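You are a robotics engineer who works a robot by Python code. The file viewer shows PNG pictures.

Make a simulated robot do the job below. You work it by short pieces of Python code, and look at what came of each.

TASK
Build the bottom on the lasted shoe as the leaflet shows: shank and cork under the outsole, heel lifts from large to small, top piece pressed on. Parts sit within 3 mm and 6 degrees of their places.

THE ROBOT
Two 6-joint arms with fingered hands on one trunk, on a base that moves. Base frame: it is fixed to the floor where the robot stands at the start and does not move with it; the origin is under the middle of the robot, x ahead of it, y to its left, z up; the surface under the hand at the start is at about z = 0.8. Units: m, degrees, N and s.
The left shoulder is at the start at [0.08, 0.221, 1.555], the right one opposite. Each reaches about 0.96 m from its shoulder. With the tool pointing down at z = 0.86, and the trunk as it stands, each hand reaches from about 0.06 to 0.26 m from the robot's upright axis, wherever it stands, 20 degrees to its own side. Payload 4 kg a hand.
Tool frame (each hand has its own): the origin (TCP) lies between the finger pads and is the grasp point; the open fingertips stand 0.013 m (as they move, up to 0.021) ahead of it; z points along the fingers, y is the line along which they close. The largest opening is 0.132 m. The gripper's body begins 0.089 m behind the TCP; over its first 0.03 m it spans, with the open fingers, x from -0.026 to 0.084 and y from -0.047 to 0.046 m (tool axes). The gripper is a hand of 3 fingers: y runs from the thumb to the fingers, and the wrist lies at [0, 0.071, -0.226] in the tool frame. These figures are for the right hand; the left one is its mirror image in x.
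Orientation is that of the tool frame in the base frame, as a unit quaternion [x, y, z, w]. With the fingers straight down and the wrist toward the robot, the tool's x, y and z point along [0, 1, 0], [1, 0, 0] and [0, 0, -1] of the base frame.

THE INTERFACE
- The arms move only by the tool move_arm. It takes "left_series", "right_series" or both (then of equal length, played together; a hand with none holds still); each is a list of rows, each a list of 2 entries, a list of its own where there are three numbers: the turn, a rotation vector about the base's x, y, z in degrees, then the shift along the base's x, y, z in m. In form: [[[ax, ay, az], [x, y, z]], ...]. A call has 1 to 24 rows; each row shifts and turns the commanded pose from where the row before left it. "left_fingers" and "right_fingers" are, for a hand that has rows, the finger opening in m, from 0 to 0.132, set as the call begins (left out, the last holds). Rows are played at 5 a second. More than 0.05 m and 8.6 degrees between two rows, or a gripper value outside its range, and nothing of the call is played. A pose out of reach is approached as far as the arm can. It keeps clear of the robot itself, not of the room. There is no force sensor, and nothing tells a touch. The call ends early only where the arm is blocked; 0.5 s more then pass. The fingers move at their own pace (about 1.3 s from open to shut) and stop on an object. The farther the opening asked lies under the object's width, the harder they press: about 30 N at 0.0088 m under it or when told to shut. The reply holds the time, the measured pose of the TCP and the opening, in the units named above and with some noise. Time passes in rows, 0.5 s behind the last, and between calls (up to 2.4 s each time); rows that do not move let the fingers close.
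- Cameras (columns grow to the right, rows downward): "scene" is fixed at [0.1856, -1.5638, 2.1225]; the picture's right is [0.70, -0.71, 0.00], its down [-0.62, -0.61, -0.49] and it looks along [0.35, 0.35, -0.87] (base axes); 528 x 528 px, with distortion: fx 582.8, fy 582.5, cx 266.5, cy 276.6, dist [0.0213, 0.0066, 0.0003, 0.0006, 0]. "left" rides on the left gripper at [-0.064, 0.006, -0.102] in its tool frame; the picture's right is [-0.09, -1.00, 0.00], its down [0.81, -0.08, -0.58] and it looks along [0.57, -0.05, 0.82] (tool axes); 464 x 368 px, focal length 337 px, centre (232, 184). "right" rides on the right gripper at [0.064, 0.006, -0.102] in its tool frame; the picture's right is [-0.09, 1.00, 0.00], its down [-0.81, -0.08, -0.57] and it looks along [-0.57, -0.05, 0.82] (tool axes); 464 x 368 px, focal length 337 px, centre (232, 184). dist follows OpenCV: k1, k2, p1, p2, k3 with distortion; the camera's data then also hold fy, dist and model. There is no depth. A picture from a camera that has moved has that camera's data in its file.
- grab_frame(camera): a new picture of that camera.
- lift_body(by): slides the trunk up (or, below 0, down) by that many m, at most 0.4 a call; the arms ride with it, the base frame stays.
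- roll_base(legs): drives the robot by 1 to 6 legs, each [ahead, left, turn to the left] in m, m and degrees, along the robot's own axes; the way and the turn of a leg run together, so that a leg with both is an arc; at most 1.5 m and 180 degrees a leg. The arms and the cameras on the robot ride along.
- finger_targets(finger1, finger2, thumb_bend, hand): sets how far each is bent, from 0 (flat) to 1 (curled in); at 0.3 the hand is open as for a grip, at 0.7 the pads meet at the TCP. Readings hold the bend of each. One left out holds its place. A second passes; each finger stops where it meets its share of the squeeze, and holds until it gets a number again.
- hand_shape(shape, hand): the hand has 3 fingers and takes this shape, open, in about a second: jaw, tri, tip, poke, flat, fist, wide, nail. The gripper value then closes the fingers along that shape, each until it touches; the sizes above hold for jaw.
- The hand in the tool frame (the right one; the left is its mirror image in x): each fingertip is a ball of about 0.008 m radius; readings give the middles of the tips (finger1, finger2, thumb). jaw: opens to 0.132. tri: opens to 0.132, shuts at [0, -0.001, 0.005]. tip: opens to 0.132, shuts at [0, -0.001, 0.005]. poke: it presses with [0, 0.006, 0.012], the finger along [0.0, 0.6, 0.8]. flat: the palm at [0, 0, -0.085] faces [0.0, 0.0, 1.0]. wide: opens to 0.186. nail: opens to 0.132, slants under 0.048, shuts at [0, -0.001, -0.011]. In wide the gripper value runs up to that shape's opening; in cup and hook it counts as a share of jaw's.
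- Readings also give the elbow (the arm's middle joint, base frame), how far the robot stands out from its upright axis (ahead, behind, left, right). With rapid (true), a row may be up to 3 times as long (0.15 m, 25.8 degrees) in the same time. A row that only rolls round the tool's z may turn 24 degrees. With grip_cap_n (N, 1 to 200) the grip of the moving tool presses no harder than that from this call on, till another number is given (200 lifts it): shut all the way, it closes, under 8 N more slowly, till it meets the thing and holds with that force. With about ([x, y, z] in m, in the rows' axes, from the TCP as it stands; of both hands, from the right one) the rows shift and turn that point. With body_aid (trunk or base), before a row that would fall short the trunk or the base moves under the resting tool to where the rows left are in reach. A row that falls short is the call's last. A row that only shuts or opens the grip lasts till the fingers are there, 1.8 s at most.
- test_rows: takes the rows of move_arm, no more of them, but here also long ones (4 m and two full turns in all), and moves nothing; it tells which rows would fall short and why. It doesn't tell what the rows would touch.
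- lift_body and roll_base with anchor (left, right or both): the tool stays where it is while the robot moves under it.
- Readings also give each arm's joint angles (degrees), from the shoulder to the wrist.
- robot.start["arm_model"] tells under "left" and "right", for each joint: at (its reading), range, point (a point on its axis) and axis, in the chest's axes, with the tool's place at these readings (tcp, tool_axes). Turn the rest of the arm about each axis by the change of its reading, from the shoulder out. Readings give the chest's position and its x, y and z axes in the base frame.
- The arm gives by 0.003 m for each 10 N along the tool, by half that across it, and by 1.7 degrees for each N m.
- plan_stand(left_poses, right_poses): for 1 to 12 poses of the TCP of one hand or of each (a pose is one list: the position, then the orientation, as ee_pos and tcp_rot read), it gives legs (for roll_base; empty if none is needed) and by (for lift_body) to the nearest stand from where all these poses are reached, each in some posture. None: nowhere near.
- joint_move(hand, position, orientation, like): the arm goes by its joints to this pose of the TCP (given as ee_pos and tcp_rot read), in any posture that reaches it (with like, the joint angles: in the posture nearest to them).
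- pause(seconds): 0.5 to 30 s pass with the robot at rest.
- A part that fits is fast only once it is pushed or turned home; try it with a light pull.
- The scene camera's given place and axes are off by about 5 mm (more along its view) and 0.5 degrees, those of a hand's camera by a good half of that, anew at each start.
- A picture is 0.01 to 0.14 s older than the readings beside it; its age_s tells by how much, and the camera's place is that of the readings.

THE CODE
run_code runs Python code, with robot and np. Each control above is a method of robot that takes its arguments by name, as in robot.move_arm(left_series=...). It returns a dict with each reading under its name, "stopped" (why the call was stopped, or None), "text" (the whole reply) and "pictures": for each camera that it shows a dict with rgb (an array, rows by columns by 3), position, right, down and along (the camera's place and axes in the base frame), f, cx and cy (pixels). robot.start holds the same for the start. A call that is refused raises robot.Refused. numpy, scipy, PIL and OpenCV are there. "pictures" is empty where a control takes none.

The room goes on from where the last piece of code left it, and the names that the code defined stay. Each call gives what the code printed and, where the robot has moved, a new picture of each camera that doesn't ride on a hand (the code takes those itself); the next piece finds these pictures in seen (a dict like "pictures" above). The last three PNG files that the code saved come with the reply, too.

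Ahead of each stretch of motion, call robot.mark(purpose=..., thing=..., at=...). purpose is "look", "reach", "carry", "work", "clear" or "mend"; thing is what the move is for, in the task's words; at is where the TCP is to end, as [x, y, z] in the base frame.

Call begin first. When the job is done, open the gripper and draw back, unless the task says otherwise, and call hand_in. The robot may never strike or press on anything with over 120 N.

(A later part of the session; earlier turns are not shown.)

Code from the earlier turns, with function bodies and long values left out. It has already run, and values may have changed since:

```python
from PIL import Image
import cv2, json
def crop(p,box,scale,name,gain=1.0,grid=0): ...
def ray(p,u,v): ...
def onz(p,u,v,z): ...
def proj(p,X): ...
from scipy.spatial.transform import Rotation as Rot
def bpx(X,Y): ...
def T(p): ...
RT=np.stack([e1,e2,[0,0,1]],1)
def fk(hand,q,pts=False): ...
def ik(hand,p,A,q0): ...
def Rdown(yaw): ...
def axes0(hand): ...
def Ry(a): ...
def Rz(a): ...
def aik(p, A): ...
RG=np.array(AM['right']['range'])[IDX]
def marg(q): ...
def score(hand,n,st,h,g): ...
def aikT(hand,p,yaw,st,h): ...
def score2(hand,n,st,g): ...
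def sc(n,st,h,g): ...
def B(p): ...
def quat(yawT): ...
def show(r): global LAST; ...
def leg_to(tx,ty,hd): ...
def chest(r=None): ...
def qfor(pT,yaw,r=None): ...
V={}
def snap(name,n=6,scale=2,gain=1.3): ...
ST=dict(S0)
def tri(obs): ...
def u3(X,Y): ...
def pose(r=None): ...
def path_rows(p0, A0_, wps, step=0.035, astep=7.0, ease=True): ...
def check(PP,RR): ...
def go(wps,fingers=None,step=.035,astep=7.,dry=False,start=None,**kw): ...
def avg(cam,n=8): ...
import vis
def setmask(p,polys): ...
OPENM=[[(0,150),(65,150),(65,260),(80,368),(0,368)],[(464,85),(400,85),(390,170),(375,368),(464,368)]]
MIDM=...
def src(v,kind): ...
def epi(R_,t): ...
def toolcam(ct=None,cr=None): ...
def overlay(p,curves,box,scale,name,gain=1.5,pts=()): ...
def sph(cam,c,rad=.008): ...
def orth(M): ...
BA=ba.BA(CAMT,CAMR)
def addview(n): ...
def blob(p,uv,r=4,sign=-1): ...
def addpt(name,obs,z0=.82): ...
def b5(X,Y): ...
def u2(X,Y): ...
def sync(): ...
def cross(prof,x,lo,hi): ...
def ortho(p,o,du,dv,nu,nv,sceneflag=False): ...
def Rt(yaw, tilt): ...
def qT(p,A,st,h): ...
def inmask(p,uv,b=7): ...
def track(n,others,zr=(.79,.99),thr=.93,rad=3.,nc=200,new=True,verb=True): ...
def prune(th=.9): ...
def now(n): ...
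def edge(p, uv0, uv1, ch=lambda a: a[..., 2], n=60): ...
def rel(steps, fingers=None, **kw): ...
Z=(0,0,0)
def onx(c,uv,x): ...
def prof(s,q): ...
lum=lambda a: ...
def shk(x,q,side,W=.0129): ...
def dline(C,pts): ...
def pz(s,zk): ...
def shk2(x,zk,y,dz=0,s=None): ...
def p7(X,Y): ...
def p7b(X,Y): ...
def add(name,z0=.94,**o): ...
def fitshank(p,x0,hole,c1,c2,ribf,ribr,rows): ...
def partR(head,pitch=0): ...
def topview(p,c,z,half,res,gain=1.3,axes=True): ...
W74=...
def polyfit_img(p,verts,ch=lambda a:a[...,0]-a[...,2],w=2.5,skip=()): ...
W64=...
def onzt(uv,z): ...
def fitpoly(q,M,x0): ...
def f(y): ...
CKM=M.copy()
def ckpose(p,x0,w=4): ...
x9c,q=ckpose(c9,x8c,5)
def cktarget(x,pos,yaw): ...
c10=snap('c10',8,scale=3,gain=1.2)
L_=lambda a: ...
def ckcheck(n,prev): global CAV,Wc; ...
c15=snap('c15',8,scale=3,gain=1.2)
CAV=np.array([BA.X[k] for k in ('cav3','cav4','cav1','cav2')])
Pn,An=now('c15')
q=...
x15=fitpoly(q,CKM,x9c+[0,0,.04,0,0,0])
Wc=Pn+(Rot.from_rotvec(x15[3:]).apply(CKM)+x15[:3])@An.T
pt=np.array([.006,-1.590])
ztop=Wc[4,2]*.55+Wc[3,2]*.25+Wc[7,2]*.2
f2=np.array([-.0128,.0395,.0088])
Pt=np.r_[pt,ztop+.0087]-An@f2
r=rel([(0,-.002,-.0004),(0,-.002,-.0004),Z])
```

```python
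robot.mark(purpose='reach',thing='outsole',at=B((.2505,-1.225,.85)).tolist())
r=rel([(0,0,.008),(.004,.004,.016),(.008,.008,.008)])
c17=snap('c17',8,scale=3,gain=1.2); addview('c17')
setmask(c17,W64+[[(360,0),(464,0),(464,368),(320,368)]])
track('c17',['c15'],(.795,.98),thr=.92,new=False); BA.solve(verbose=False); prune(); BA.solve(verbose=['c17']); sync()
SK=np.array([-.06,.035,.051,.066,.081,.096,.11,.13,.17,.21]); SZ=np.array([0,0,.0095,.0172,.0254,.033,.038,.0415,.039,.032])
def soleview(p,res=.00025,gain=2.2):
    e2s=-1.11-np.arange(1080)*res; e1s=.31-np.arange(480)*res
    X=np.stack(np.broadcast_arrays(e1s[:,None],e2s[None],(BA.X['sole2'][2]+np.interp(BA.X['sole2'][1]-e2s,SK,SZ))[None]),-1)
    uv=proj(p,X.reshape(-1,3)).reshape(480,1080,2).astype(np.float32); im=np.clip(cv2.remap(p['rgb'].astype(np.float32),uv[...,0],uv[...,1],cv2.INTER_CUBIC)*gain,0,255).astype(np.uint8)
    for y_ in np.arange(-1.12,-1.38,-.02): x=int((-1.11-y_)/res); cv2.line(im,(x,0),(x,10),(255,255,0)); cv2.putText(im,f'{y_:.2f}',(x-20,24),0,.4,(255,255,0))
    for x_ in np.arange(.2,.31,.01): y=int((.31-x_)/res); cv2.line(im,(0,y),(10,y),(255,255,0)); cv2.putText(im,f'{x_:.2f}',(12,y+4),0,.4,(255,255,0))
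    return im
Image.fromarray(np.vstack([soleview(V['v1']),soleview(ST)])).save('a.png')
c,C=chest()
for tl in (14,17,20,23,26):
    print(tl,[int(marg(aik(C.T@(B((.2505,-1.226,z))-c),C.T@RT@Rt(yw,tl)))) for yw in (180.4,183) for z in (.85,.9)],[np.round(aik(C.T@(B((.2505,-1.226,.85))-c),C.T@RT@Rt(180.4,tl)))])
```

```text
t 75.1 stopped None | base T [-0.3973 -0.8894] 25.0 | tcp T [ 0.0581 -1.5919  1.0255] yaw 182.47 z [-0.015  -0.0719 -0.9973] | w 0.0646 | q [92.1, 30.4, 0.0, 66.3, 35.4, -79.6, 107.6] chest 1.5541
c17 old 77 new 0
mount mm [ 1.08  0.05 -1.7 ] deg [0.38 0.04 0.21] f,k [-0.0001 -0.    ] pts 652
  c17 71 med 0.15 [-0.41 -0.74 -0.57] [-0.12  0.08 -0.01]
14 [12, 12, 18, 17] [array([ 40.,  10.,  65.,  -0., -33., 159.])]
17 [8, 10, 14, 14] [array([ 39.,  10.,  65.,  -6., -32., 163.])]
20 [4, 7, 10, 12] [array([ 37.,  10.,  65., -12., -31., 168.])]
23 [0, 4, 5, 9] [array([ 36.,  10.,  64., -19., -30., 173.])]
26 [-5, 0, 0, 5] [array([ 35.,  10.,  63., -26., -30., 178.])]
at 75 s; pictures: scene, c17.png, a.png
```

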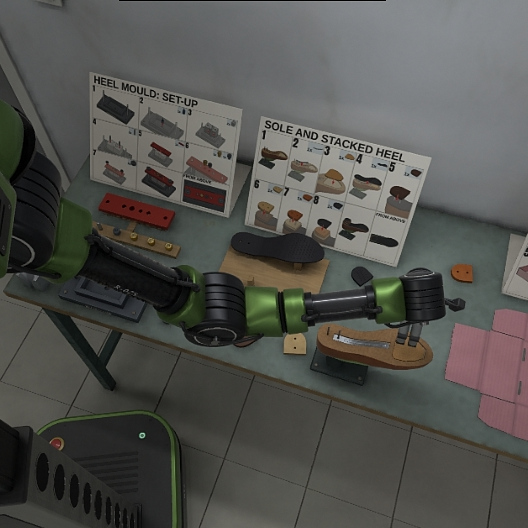

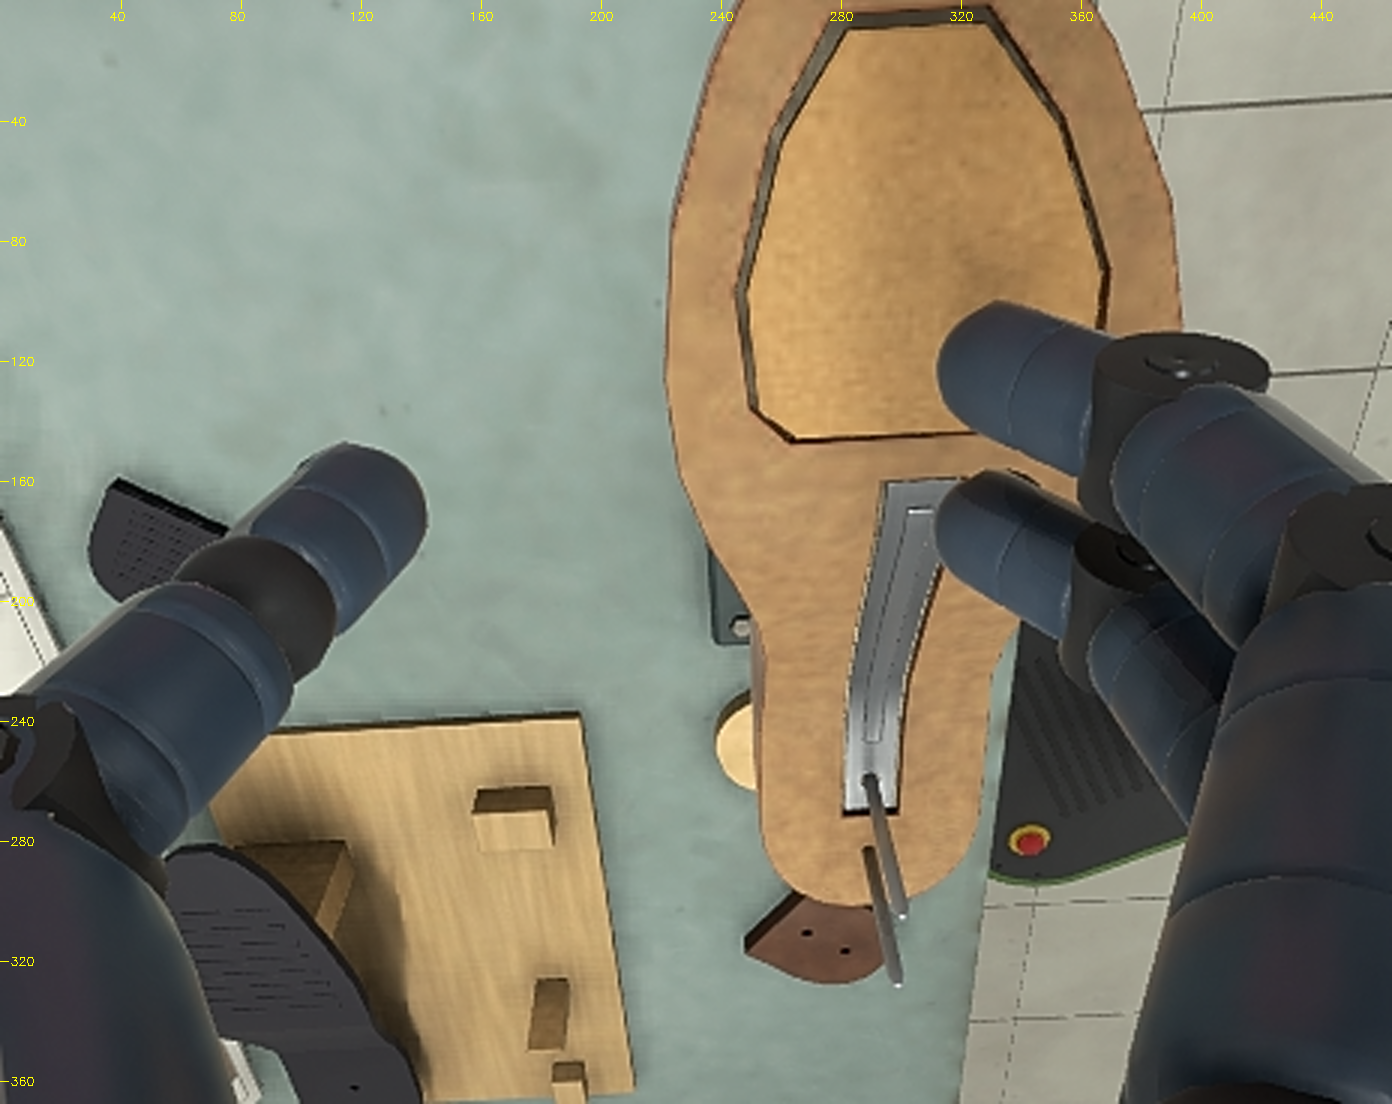

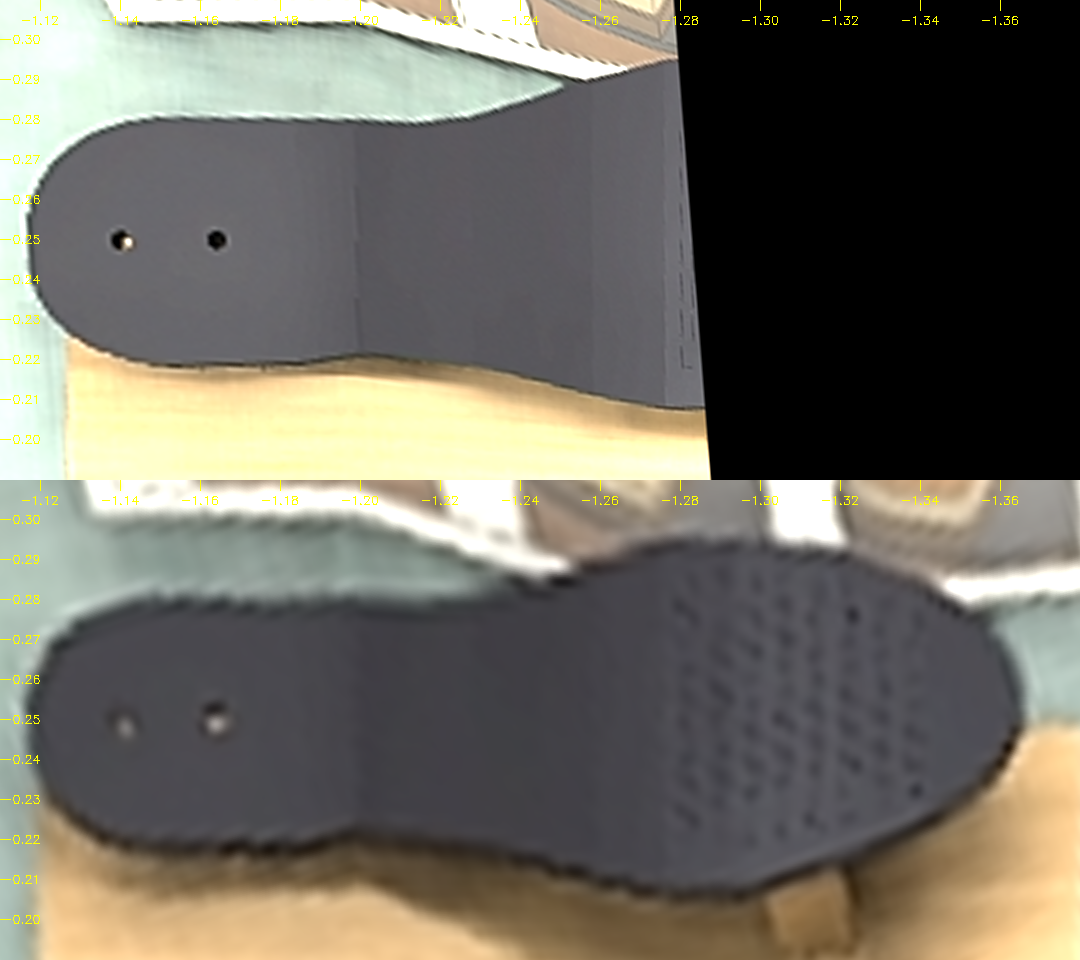

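```python
import inspect
print(pose())
print(now('c17'))
print(SK,SZ)
```

```text
(array([ 0.0581, -1.5919,  1.0255]), array([[ 0.0442, -0.9989, -0.015 ],
       [-0.9965, -0.0431, -0.0719],
       [ 0.0712,  0.0181, -0.9973]]))
(array([ 0.0577, -1.5925,  1.0245]), array([[ 0.0434, -0.9989, -0.015 ],
       [-0.9963, -0.0422, -0.075 ],
       [ 0.0743,  0.0182, -0.9971]]))
[-0.06   0.035  0.051  0.066  0.081  0.096  0.11   0.13   0.17   0.21 ] [0.     0.     0.0095 0.0172 0.0254 0.033  0.038  0.0415 0.039  0.032 ]
at 75 s; pictures: none, as the robot has not moved
```

```python
s=avg('scene',6)
Image.fromarray(np.clip(s['rgb'],0,255).astype(np.uint8)).resize((1056,1056),Image.BICUBIC).save('scene.png')
print(list(V.keys()))
for n in ['v1','v2','v3','v4','v9','c1','c17']:
    if n in V: print(n, V[n]['position'].round(3), V[n]['along'].round(2))
Image.fromarray(np.vstack([soleview(V['v1']),soleview(V['v2'])])).save('sv.png')
crop(V['c17'],(0,0,464,368),2,'c17.png',1.3,40)
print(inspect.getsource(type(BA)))
```

```text
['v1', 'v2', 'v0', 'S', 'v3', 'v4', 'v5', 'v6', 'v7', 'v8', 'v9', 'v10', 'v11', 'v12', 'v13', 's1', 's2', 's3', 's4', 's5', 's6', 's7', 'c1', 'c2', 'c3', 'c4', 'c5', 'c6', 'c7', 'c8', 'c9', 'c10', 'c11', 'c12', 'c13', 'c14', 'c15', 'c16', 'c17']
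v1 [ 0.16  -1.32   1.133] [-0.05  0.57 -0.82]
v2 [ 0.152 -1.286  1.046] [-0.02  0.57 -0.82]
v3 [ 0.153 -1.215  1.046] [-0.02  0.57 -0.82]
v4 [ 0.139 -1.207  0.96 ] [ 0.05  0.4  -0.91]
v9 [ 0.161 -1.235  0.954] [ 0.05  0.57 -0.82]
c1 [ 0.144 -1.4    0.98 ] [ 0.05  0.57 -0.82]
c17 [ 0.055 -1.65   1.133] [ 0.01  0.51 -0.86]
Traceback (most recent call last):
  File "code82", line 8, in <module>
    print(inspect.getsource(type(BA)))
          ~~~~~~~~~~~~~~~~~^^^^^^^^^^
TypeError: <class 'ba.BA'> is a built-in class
at 75 s; pictures: scene.png, sv.png, c17.png
```

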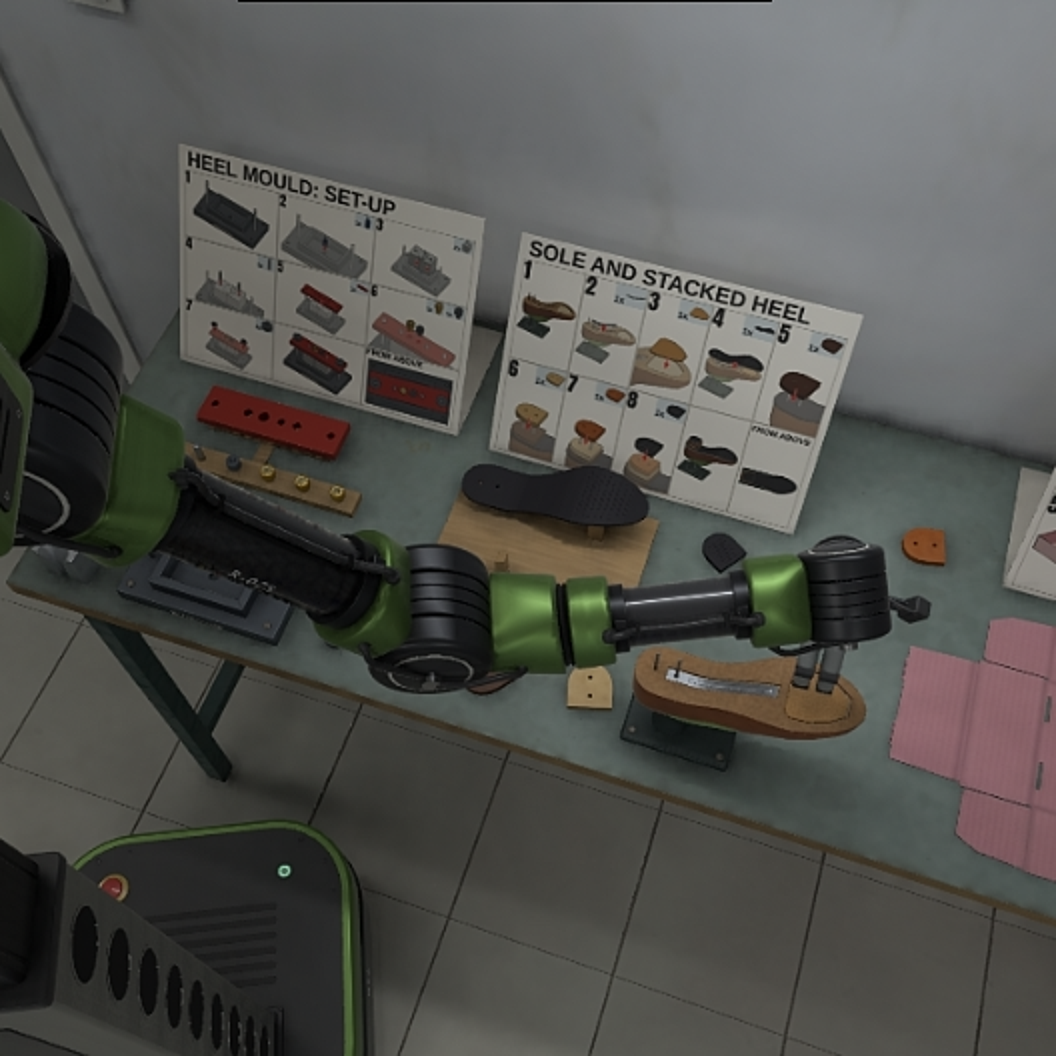

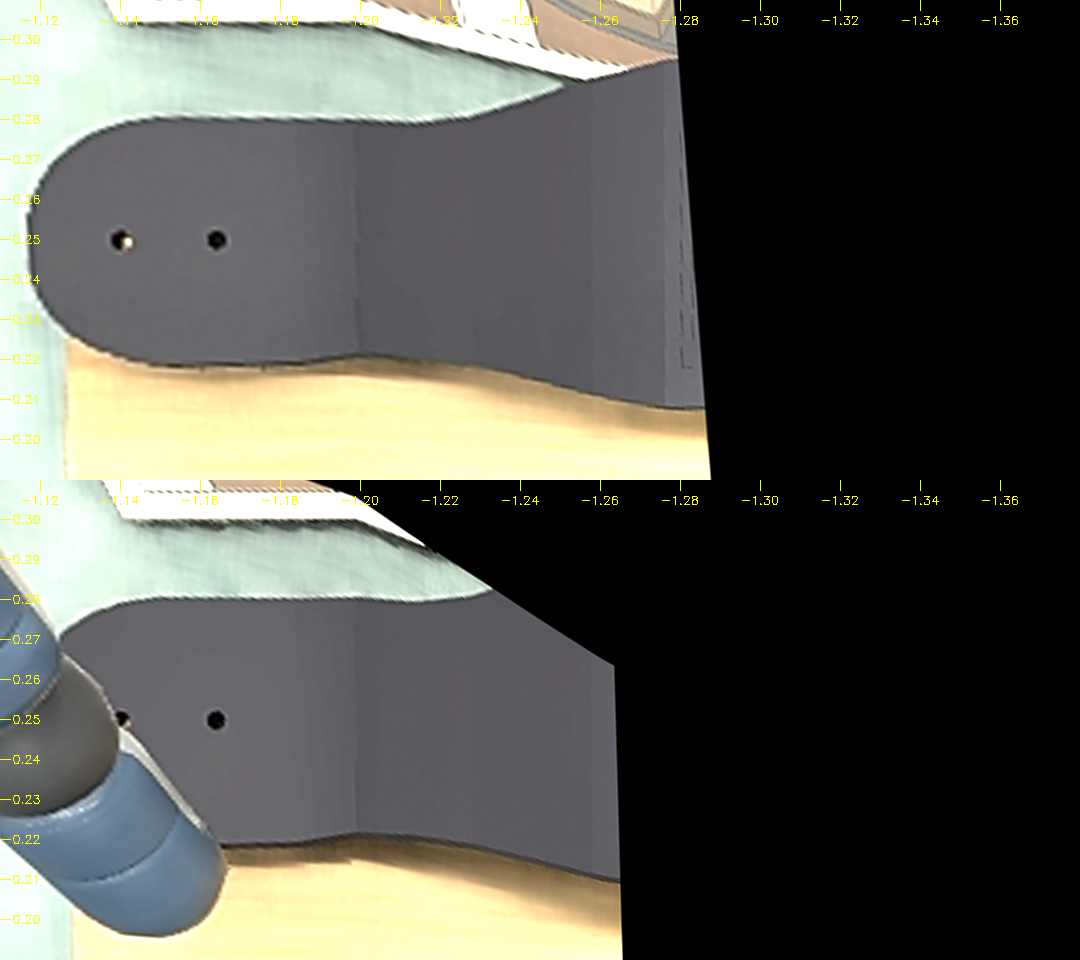

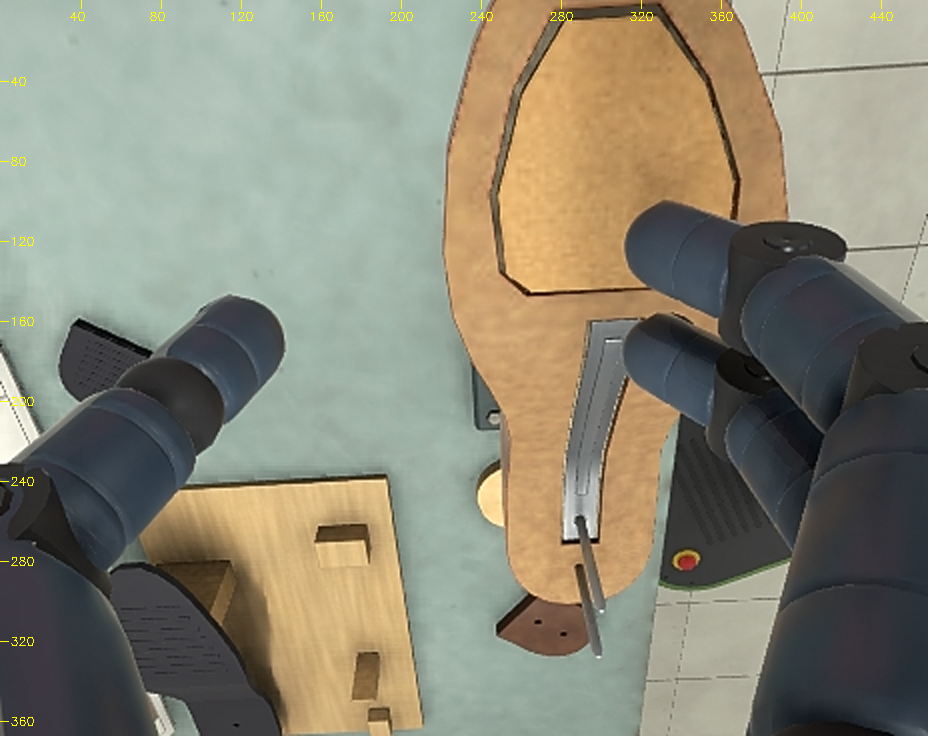

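```python
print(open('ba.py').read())
print(OPENM, MIDM, W64, W74, sep='\n')
ims=[]
for n in ['v1','v2','v3','v4','v9','c1']:
    ims.append(np.clip(255*(V[n]['rgb']/255*1.5)**.8,0,255).astype(np.uint8))
Image.fromarray(np.vstack([np.hstack(ims[:3]),np.hstack(ims[3:])])).save('old.png')
```

```text
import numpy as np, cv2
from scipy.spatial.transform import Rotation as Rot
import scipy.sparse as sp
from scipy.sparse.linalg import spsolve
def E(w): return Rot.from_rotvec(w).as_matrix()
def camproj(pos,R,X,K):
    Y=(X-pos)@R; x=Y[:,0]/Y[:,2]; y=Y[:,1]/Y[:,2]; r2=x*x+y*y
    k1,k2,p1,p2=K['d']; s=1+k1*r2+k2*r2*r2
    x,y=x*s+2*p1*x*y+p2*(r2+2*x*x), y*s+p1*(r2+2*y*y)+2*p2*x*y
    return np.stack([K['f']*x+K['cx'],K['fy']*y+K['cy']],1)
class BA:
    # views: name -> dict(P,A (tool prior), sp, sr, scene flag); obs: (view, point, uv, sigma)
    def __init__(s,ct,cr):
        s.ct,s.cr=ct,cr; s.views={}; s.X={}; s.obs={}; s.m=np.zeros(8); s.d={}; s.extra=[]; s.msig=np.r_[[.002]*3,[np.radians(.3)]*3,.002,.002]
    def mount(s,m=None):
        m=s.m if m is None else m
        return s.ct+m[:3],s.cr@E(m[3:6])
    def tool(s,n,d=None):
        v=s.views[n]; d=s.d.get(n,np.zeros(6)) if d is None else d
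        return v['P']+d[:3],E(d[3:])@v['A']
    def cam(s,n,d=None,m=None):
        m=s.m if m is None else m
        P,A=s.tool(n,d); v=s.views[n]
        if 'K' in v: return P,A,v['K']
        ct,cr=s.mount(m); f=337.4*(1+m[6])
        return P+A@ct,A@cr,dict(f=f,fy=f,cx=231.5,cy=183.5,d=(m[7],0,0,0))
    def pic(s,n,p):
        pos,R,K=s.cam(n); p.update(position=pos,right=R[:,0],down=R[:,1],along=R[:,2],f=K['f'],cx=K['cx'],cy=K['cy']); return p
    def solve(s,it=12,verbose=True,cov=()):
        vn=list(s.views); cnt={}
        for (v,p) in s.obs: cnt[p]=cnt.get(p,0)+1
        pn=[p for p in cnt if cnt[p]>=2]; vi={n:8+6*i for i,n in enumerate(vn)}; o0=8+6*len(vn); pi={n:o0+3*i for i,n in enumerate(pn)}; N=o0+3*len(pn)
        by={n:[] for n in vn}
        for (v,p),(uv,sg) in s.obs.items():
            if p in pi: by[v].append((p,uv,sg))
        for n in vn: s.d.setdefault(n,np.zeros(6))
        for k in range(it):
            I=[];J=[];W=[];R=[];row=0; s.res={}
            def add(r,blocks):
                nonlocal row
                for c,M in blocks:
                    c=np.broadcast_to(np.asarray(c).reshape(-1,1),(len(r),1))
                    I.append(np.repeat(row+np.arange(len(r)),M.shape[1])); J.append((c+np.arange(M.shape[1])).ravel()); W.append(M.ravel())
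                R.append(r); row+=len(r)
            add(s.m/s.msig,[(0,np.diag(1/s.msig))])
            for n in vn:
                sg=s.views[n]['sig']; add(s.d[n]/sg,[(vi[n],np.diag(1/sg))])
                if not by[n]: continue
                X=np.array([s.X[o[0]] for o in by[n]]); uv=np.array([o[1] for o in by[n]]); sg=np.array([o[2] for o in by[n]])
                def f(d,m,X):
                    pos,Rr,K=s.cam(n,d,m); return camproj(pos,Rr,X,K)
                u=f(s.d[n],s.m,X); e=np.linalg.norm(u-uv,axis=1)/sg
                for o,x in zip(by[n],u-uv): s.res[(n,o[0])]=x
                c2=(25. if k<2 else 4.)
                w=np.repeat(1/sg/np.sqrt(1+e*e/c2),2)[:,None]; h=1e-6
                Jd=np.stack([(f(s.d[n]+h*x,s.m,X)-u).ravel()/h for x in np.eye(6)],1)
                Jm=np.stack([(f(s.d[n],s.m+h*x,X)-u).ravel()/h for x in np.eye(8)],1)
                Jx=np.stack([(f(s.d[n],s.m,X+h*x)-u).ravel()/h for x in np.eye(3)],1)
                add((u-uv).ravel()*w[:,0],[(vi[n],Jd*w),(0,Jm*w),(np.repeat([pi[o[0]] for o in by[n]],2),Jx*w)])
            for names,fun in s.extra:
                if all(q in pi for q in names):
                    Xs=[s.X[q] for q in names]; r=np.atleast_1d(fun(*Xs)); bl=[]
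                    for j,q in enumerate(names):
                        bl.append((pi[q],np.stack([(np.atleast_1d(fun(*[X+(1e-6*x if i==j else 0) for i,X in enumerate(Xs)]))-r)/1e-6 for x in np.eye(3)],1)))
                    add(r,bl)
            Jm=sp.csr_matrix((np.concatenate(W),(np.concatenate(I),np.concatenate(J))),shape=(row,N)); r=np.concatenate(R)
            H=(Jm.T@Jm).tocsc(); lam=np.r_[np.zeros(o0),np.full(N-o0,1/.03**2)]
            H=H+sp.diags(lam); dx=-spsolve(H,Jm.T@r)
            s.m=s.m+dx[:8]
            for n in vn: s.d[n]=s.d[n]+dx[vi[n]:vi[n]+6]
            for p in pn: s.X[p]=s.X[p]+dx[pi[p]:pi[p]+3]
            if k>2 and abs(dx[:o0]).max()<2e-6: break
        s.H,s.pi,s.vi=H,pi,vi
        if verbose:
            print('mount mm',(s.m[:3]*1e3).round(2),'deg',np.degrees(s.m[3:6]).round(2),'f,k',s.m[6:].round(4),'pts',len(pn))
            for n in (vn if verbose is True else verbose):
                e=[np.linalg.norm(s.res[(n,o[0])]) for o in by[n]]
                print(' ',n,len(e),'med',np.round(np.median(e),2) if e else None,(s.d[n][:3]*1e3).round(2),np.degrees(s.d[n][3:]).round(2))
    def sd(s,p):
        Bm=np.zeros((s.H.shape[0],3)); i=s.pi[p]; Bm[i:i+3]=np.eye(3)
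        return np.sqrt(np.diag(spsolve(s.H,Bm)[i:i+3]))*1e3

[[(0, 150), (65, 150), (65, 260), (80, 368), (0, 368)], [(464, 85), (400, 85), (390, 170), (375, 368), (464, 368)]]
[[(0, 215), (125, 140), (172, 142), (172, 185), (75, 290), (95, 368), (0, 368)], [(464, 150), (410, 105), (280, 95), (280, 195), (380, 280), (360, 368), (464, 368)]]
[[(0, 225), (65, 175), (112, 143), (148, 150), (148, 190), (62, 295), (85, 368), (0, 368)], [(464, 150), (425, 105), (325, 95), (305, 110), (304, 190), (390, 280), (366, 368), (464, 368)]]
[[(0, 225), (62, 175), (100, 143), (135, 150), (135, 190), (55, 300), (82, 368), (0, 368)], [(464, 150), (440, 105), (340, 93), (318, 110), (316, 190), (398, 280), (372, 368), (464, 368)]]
at 75 s; pictures: old.png
```

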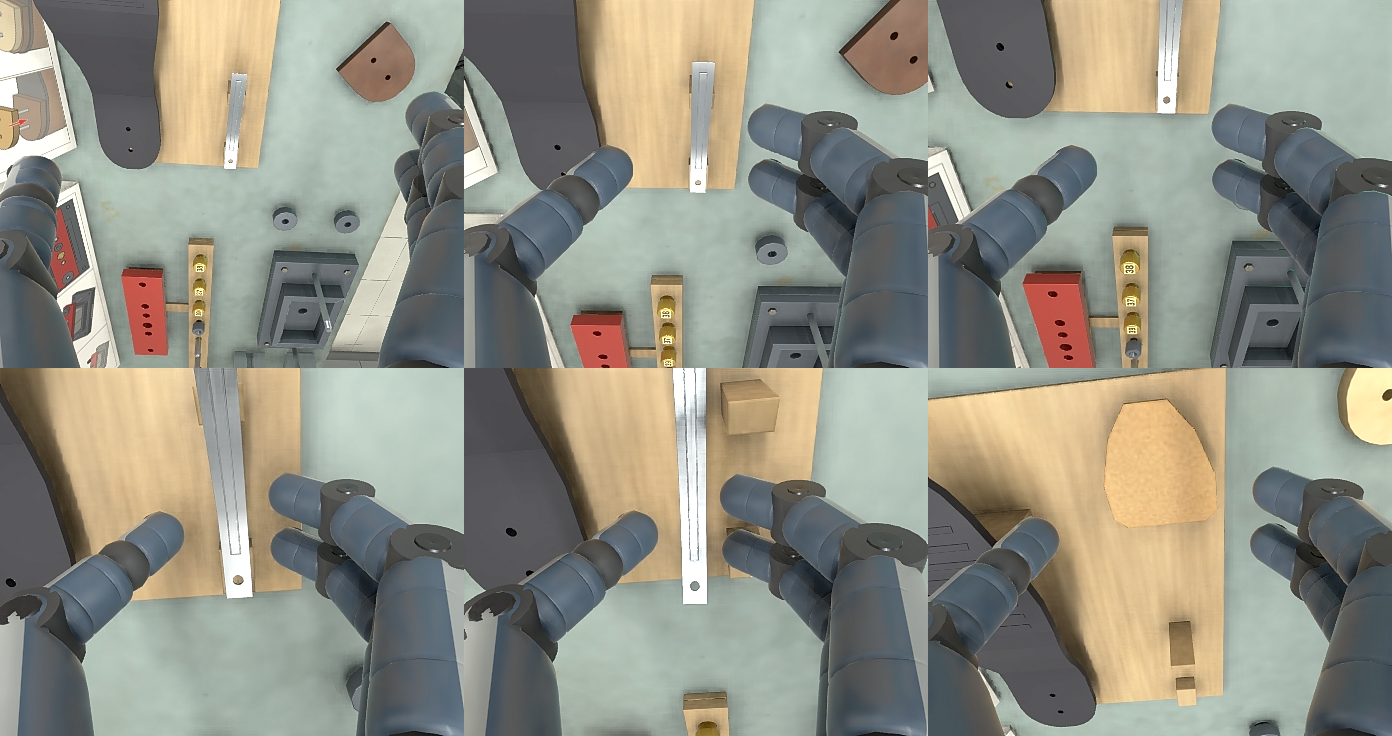

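```python
st=(-0.3973,-0.8894,25.)
print(RG)
for h in (1.554,1.5,1.45):
  for tilt in (15,18,21,24,27):
    out=[]
    for p,yaw in [((.25,-1.224,.845),180.5),((.25,-1.224,.93),180.5),((.12,-1.40,1.02),180.5),((.016,-1.521,1.01),180.4),((.016,-1.521,.96),180.4)]:
        q=qT(p,Rt(yaw,tilt),st,h); out.append((round(float(marg(q))),None if q is None else int(np.argmin(np.minimum(q-RG[:,0],RG[:,1]-q)))+1))
    print(h,tilt,out)
print(BA.X['sole1'],BA.X['sole2'],BA.X['pinF'],BA.X['pinR'],BA.X['pinFb'],BA.X['pinRb'])
for k in ['gRL','gRR','gFL','gFR','cav1','cav2','cav3','cav4']: print(k,BA.X[k])
```

```text
[[-107.  107.]
 [ -66.  124.]
 [   2.  147.]
 [-164.  164.]
 [-115.  115.]
 [-172.  172.]]
1.554 15 [(12, 6), (13, 6), (36, 1), (15, 1), (15, 1)]
1.554 18 [(8, 6), (11, 6), (37, 1), (16, 1), (16, 1)]
1.554 21 [(3, 6), (8, 6), (39, 1), (16, 1), (16, 1)]
1.554 24 [(-3, 6), (6, 6), (40, 1), (17, 1), (17, 1)]
1.554 27 [(-8, 6), (3, 6), (41, 1), (18, 1), (18, 1)]
1.5 15 [(13, 6), (13, 6), (36, 1), (15, 1), (15, 1)]
1.5 18 [(10, 6), (12, 6), (37, 3), (16, 1), (16, 1)]
1.5 21 [(7, 6), (10, 6), (36, 3), (16, 1), (16, 1)]
1.5 24 [(3, 6), (9, 6), (35, 3), (17, 1), (17, 1)]
1.5 27 [(0, 6), (7, 6), (35, 3), (18, 1), (18, 1)]
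1.45 15 [(13, 6), (13, 6), (31, 5), (15, 1), (15, 1)]
1.45 18 [(11, 6), (12, 6), (32, 3), (16, 1), (16, 1)]
1.45 21 [(9, 6), (12, 6), (31, 3), (16, 1), (16, 1)]
1.45 24 [(7, 6), (11, 6), (30, 3), (17, 1), (17, 1)]
1.45 27 [(4, 6), (10, 6), (29, 3), (18, 1), (18, 1)]
[ 0.25   -1.1401  0.8248] [ 0.2502 -1.1639  0.8248] [ 0.016  -1.4609  0.9782] [ 0.0159 -1.437   0.9782] [ 0.016  -1.4609  0.9328] [ 0.0158 -1.4369  0.9356]
gRL [ 0.0236 -1.4497  0.9356]
gRR [ 0.0084 -1.4497  0.9356]
gFL [ 0.0241 -1.5687  0.9722]
gFR [ 0.0086 -1.5688  0.9722]
cav1 [-0.0045 -1.5778  0.974 ]
cav2 [ 0.0404 -1.5776  0.974 ]
cav3 [ 0.0339 -1.6423  0.9703]
cav4 [ 0.0112 -1.6424  0.9702]
at 75 s; pictures: none, as the robot has not moved
```

```python
Ag=Rt(180.6,19.5)
GP=np.array([-.0015,-.0012,.009])
s_=60e-3; mid=np.array([.2505,BA.X['sole2'][1]-s_,BA.X['sole2'][2]+np.interp(s_,SK,SZ)-.0028])
Pg=mid-Ag@GP; print(Pg)
robot.mark(purpose='reach',thing='outsole',at=B(Pg).tolist())
r=go([((.16,-1.41,.985),Rt(181.5,12)),(Pg+[0,-.004,.04],Ag)],fingers=.078,step=.045,start=now('c17'),grip_cap_n=12)
show(robot.pause(seconds=.5))
p=snap('o1',8,2,1.5)
```

```text
[ 0.2493 -1.2223  0.8451]
11 rows; margins [15, 18, 22, 26, 31, 37, 42, 36, 30, 22, 13, 8]
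t 77.9 stopped None | base T [-0.3973 -0.8894] 25.0 | tcp T [ 0.2509 -1.2254  0.8856] yaw 180.68 z [-0.     -0.3315 -0.9434] | w 0.0769 | q [38.1, 7.5, 0.0, 74.0, -8.7, -38.4, 163.7] chest 1.5555
t 78.4 stopped None | base T [-0.3973 -0.8894] 25.0 | tcp T [ 0.2511 -1.2244  0.8848] yaw 180.7 z [ 0.0027 -0.3321 -0.9432] | w 0.0769 | q [38.1, 7.5, 0.0, 74.0, -8.5, -38.3, 163.5] chest 1.5555
at 78 s; pictures: scene, o1.png
```

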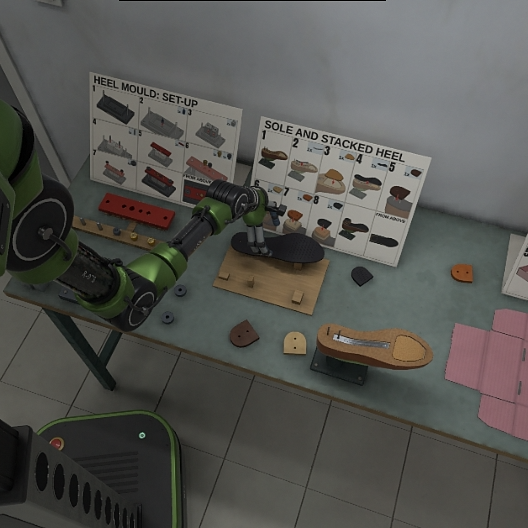

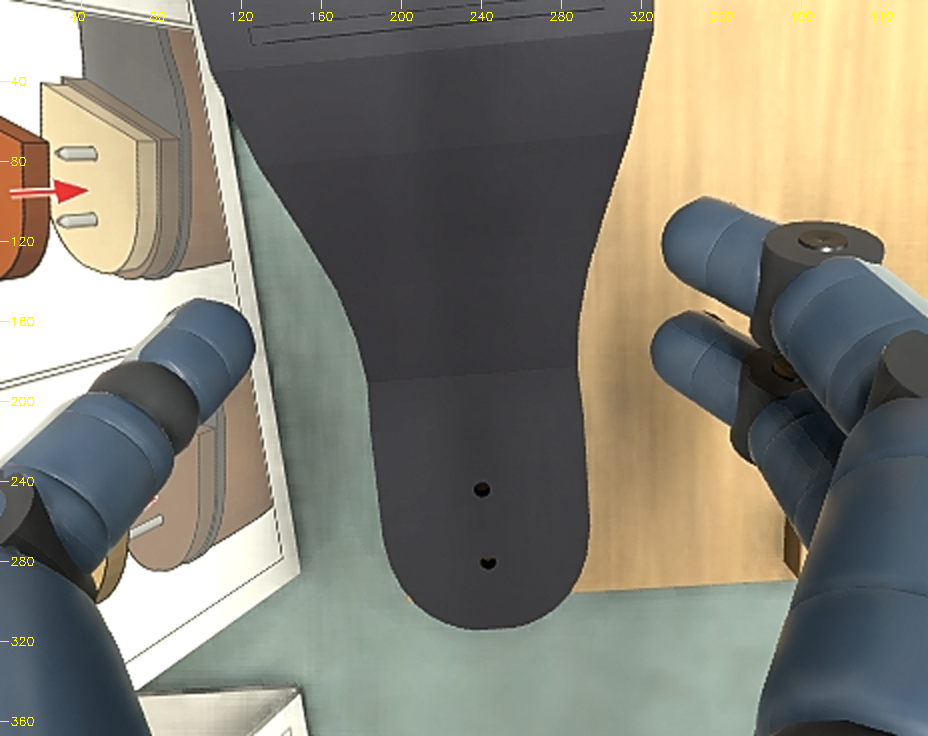

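```python
addview('o1'); setmask(p,W74+[[(0,0),(95,0),(150,290),(55,350),(0,368)]])
print(vis.prj(p,np.array([BA.X['sole2'],BA.X['sole1']])))
overlay(p,[],(215,225,270,300),10,'z.png',3.)
h2=blob(p,(240.5,244.5),5); h1=blob(p,(243.7,280.5),5); print(h2,h1)
print([k for k in BA.obs if k[1] in('sole1','sole2')])
```

```text
[[240.7705 246.6029]
 [243.9556 282.7057]]
[240.5315 244.4856] [243.7367 281.343 ]
[('v1', 'sole2'), ('v2', 'sole2'), ('S', 'sole2'), ('v3', 'sole2'), ('v4', 'sole2'), ('v9', 'sole2'), ('v10', 'sole2'), ('s1', 'sole2'), ('s1', 'sole1'), ('v1', 'sole1'), ('v3', 'sole1'), ('S', 'sole1'), ('c1', 'sole2'), ('c1', 'sole1')]
at 78 s; pictures: z.png
```

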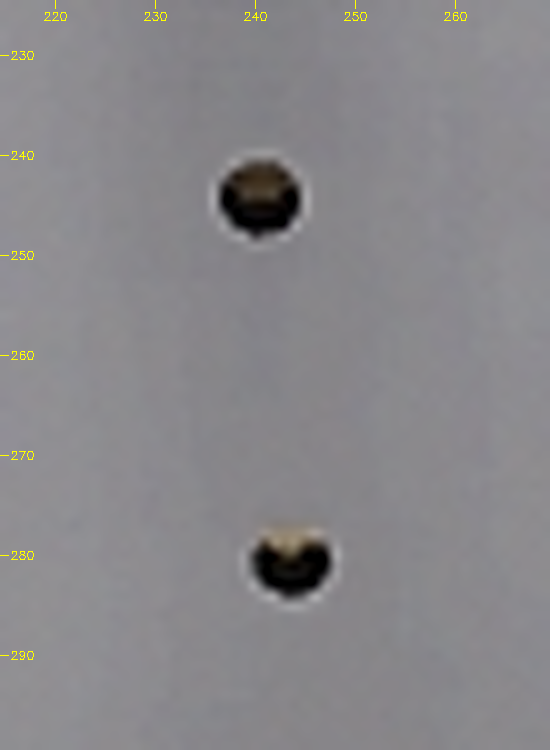

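```python
BA.obs[('o1','sole2')]=(np.array([240.5,244.2]),.25); BA.obs[('o1','sole1')]=(np.array([243.7,280.6]),.3)
track('o1',['v1','v2','v3','v4','v9','c1'],(.795,.81),thr=.92,rad=4)
BA.solve(verbose=['o1']); prune(); BA.solve(verbose=['o1']); sync()
print(BA.X['sole1'],BA.X['sole2'],BA.res[('o1','sole1')],BA.res[('o1','sole2')])
# edges of the sole in o1
ch=lambda a:a.mean(2) if a.ndim==3 else a
Lp=[];Rp=[]
g=p['rgb'].mean(2)
for v in range(66,290,6):
    row=g[v]; dark=np.where(row[100:335]<62)[0]+100
    c=int(np.interp(v,[60,190,290],[215,238,243]))
    a=c
    while row[a]<70: a-=1
    b=c
    while row[b]<70: b+=1
    if v in(240,246,276,282): continue
    Lp.append(edge(p,(a-3,v),(a+4,v),ch)); Rp.append(edge(p,(b-4,v),(b+3,v),ch))
Lp=np.array(Lp);Rp=np.array(Rp)
def onsole(p,uv):
    z=.83
    for _ in range(30):
        X=onz(p,*uv,z); z=.5*z+.5*(BA.X['sole2'][2]+np.interp(BA.X['sole2'][1]-X[1],SK,SZ))
    return X
L3=np.array([onsole(p,u) for u in Lp]);R3=np.array([onsole(p,u) for u in Rp])
print(np.c_[L3,R3].round(4))
ims=[]
for n,box in [('v4',(0,0,130,230)),('v9',(0,0,130,230)),('c1',(0,130,180,360))]:
    overlay(V[n],[vis.prj(V[n],L3),vis.prj(V[n],R3),vis.prj(V[n],R3-[0,0,.005])],box,4,'z.png',2.5); ims.append(np.array(Image.open('z.png')))
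Image.fromarray(np.hstack(ims)).save('z.png')
```

```text
o1 old 4 new 27
mount mm [ 1.12 -0.06 -1.88] deg [0.38 0.06 0.23] f,k [-0.      0.0002] pts 679
  o1 33 med 0.17 [0.28 0.69 0.62] [ 0.02  0.12 -0.  ]
mount mm [ 1.1   0.03 -1.91] deg [0.37 0.05 0.23] f,k [0.     0.0002] pts 670
  o1 25 med 0.13 [0.05 0.68 0.45] [0.09 0.05 0.02]
[ 0.2501 -1.1401  0.8247] [ 0.2503 -1.1639  0.8248] [-0.0432  0.1055] [-0.0074  0.4686]
[[ 0.2941 -1.2644  0.8594  0.2126 -1.258   0.8568]
 [ 0.2922 -1.2619  0.8585  0.2131 -1.2557  0.8557]
 [ 0.2916 -1.2595  0.8576  0.2138 -1.2534  0.8545]
 [ 0.2911 -1.2571  0.8563  0.2144 -1.251   0.8533]
 [ 0.2902 -1.2545  0.855   0.2151 -1.2486  0.852 ]
 [ 0.2892 -1.2519  0.8537  0.2157 -1.2461  0.8508]
 [ 0.2884 -1.2492  0.8524  0.2164 -1.2435  0.8494]
 [ 0.2873 -1.2465  0.851   0.217  -1.2408  0.8479]
 [ 0.2863 -1.2436  0.8495  0.2177 -1.2381  0.8465]
 [ 0.2855 -1.2407  0.8479  0.2181 -1.2353  0.8449]
 [ 0.2846 -1.2377  0.8462  0.2189 -1.2324  0.8433]
 [ 0.2836 -1.2346  0.8446  0.2196 -1.2294  0.8417]
 [ 0.2828 -1.2314  0.8428  0.22   -1.2263  0.8401]
 [ 0.2818 -1.2282  0.8411  0.2204 -1.2232  0.8385]
 [ 0.2811 -1.2248  0.8394  0.221  -1.2199  0.8368]
 [ 0.2807 -1.2214  0.8376  0.2214 -1.2165  0.8351]
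 [ 0.2804 -1.2179  0.8358  0.2214 -1.213   0.8331]
 [ 0.2798 -1.2142  0.8339  0.2216 -1.2093  0.8309]
 [ 0.2799 -1.2105  0.8316  0.2215 -1.2055  0.8287]
 [ 0.2798 -1.2065  0.8293  0.2213 -1.2015  0.8263]
 [ 0.28   -1.2024  0.8269  0.2211 -1.1976  0.8248]
 [ 0.28   -1.1983  0.8248  0.2208 -1.1941  0.8248]
 [ 0.2803 -1.1948  0.8248  0.2204 -1.1905  0.8248]
 [ 0.2805 -1.1912  0.8248  0.2202 -1.187   0.8248]
 [ 0.2806 -1.1876  0.8248  0.22   -1.1834  0.8248]
 [ 0.2809 -1.184   0.8248  0.22   -1.1798  0.8248]
 [ 0.2808 -1.1803  0.8248  0.2197 -1.1761  0.8248]
 [ 0.2808 -1.1765  0.8248  0.2197 -1.1724  0.8248]
 [ 0.281  -1.1728  0.8248  0.2196 -1.1686  0.8248]
 [ 0.281  -1.1613  0.8248  0.2193 -1.1572  0.8248]
 [ 0.2811 -1.1573  0.8248  0.2192 -1.1533  0.8248]
 [ 0.281  -1.1534  0.8248  0.2193 -1.1493  0.8248]
 [ 0.2809 -1.1493  0.8248  0.22   -1.1454  0.8248]
 [ 0.2785 -1.1369  0.8248  0.2229 -1.1334  0.8248]]
at 78 s; pictures: z.png
```

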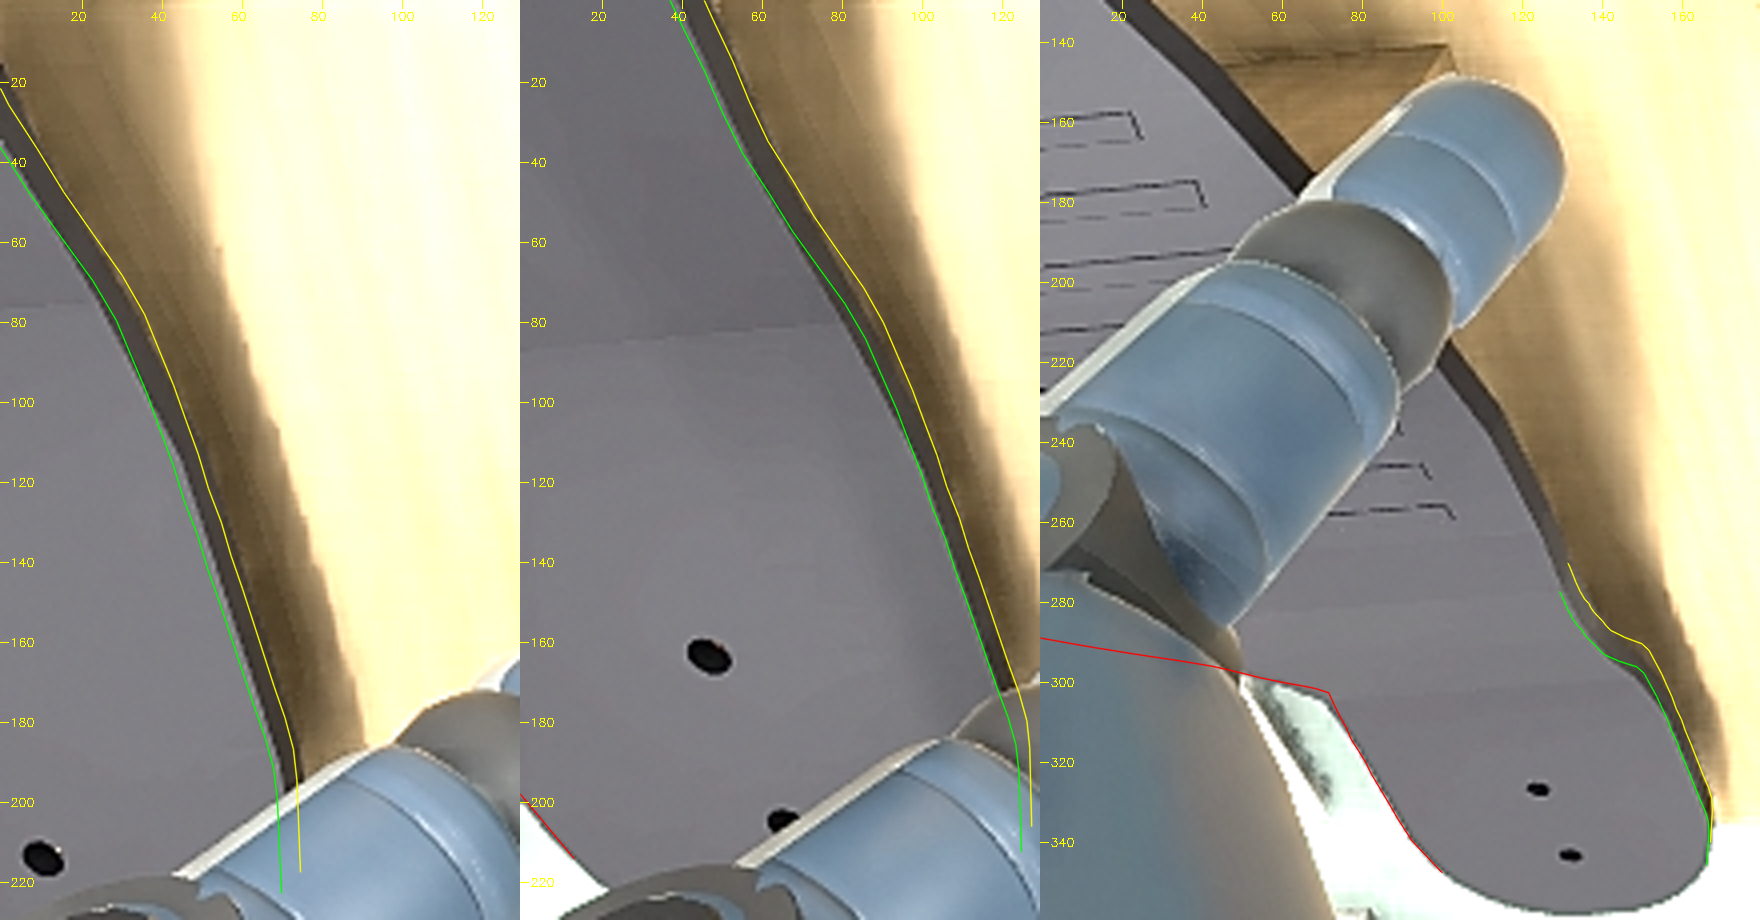

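```python
s_=57e-3; mid=np.array([.2505,BA.X['sole2'][1]-s_,BA.X['sole2'][2]+np.interp(s_,SK,SZ)-.003])
Ag=Rt(180.6,20); Pg=mid-Ag@GP; print(Pg, now('o1')[0])
r=go([(Pg,Ag)],fingers=.07,step=.02,start=now('o1'))
show(robot.pause(seconds=.5))
p=snap('o2',8,2,1.8)
addview('o2'); setmask(p,W64+W74+[[(0,0),(95,0),(150,290),(55,350),(0,368)]])
print(vis.prj(p,np.array([BA.X['sole2'],BA.X['sole1']])))
```

```text
[ 0.2493 -1.2193  0.8433] [ 0.2505 -1.2234  0.8854]
4 rows; margins [8, 7, 5, 4, 3]
t 79.9 stopped None | base T [-0.3973 -0.8894] 25.0 | tcp T [ 0.2501 -1.2204  0.8434] yaw 180.69 z [ 0.0015 -0.3372 -0.9414] | w 0.0699 | q [37.4, 9.5, 0.0, 63.9, -12.1, -30.4, 167.6] chest 1.5555
t 80.4 stopped None | base T [-0.3973 -0.8894] 25.0 | tcp T [ 0.2502 -1.2204  0.8434] yaw 180.69 z [ 0.0015 -0.3372 -0.9414] | w 0.0699 | q [37.4, 9.5, 0.0, 63.9, -12.1, -30.4, 167.5] chest 1.5555
[[239.2894 280.5362]
 [243.3544 324.768 ]]
at 80 s; pictures: scene, o2.png
```

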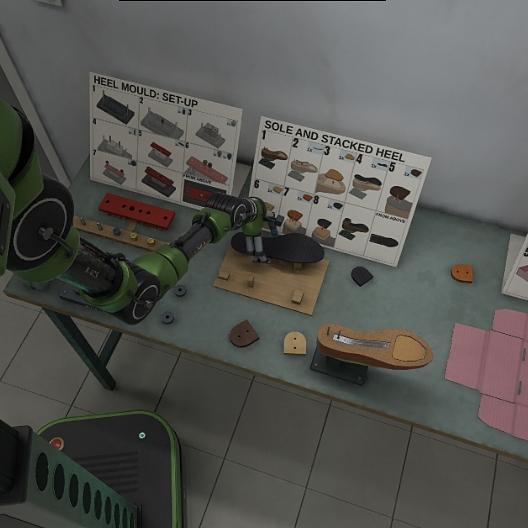

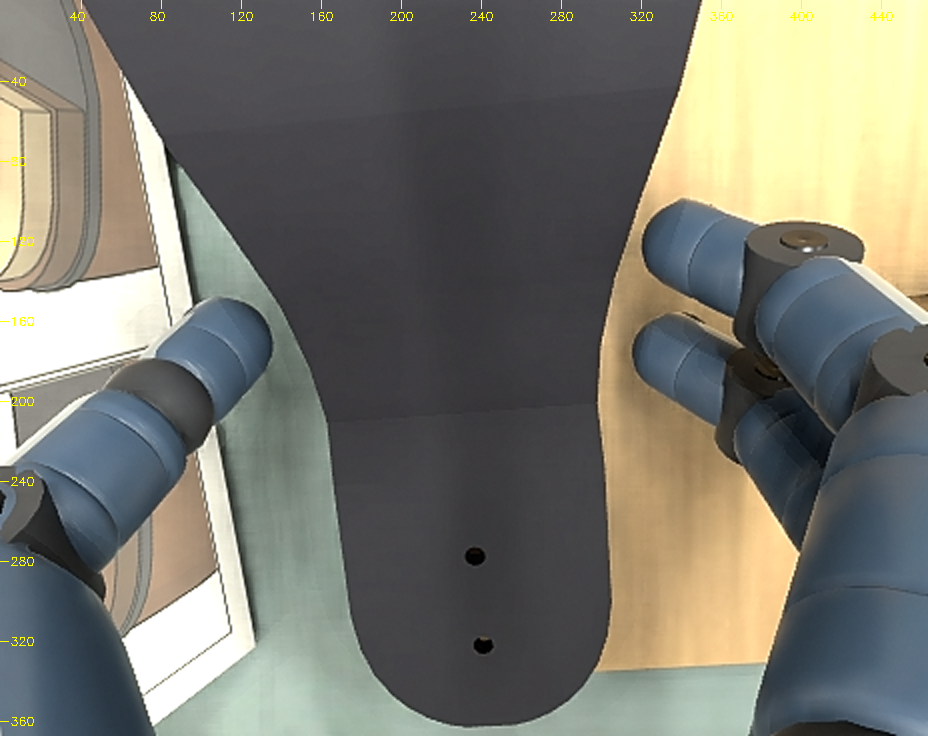

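```python
h2=blob(p,(237,277.5),6); h1=blob(p,(241.3,322),6); print(h2,h1)
BA.obs[('o2','sole2')]=(h2,.25); BA.obs[('o2','sole1')]=(h1-[0,.3],.3)
track('o2',['o1','v2','v3','v4','v9'],(.795,.81),thr=.92,rad=5)
BA.solve(verbose=['o2']); prune(); BA.solve(verbose=['o1','o2']); sync()
P_,A_=now('o2'); print(P_,BA.X['sole2'],BA.X['sole1'])
for x in (.012,0,-.012):
    q=P_+A_@(GP+[x,0,0]); s=BA.X['sole2'][1]-q[1]; print(q,s,'above midplane',q[2]-(BA.X['sole2'][2]+np.interp(s,SK,SZ)-.0028))
overlay(p,[vis.prj(p,L3),vis.prj(p,R3)],(0,0,464,368),2,'z.png',2.)
```

```text
[237.0768 277.8087] [241.1207 322.5935]
o2 old 4 new 15
mount mm [ 1.17  0.08 -2.06] deg [0.38 0.05 0.25] f,k [-0.      0.0004] pts 685
  o2 21 med 0.11 [-0.79  1.    0.54] [-0.12  0.01  0.02]
mount mm [ 1.19  0.09 -2.05] deg [0.38 0.05 0.25] f,k [-0.      0.0003] pts 677
  o1 28 med 0.14 [0.1  0.51 0.52] [ 0.09 -0.01 -0.01]
  o2 12 med 0.06 [-0.78  0.98  0.48] [-0.06  0.1   0.06]
[ 0.2493 -1.2196  0.8437] [ 0.2503 -1.1641  0.8248] [ 0.2501 -1.1402  0.8247]
[ 0.2507 -1.2325  0.8388] 0.06837228599200262 above midplane -0.001691443357578426
[ 0.2505 -1.2212  0.8347] 0.05708808605747828 above midplane 0.00010050787969650976
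[ 0.2504 -1.2099  0.8306] 0.04580388612295394 above midplane 0.0022312370748504007
at 80 s; pictures: z.png
```

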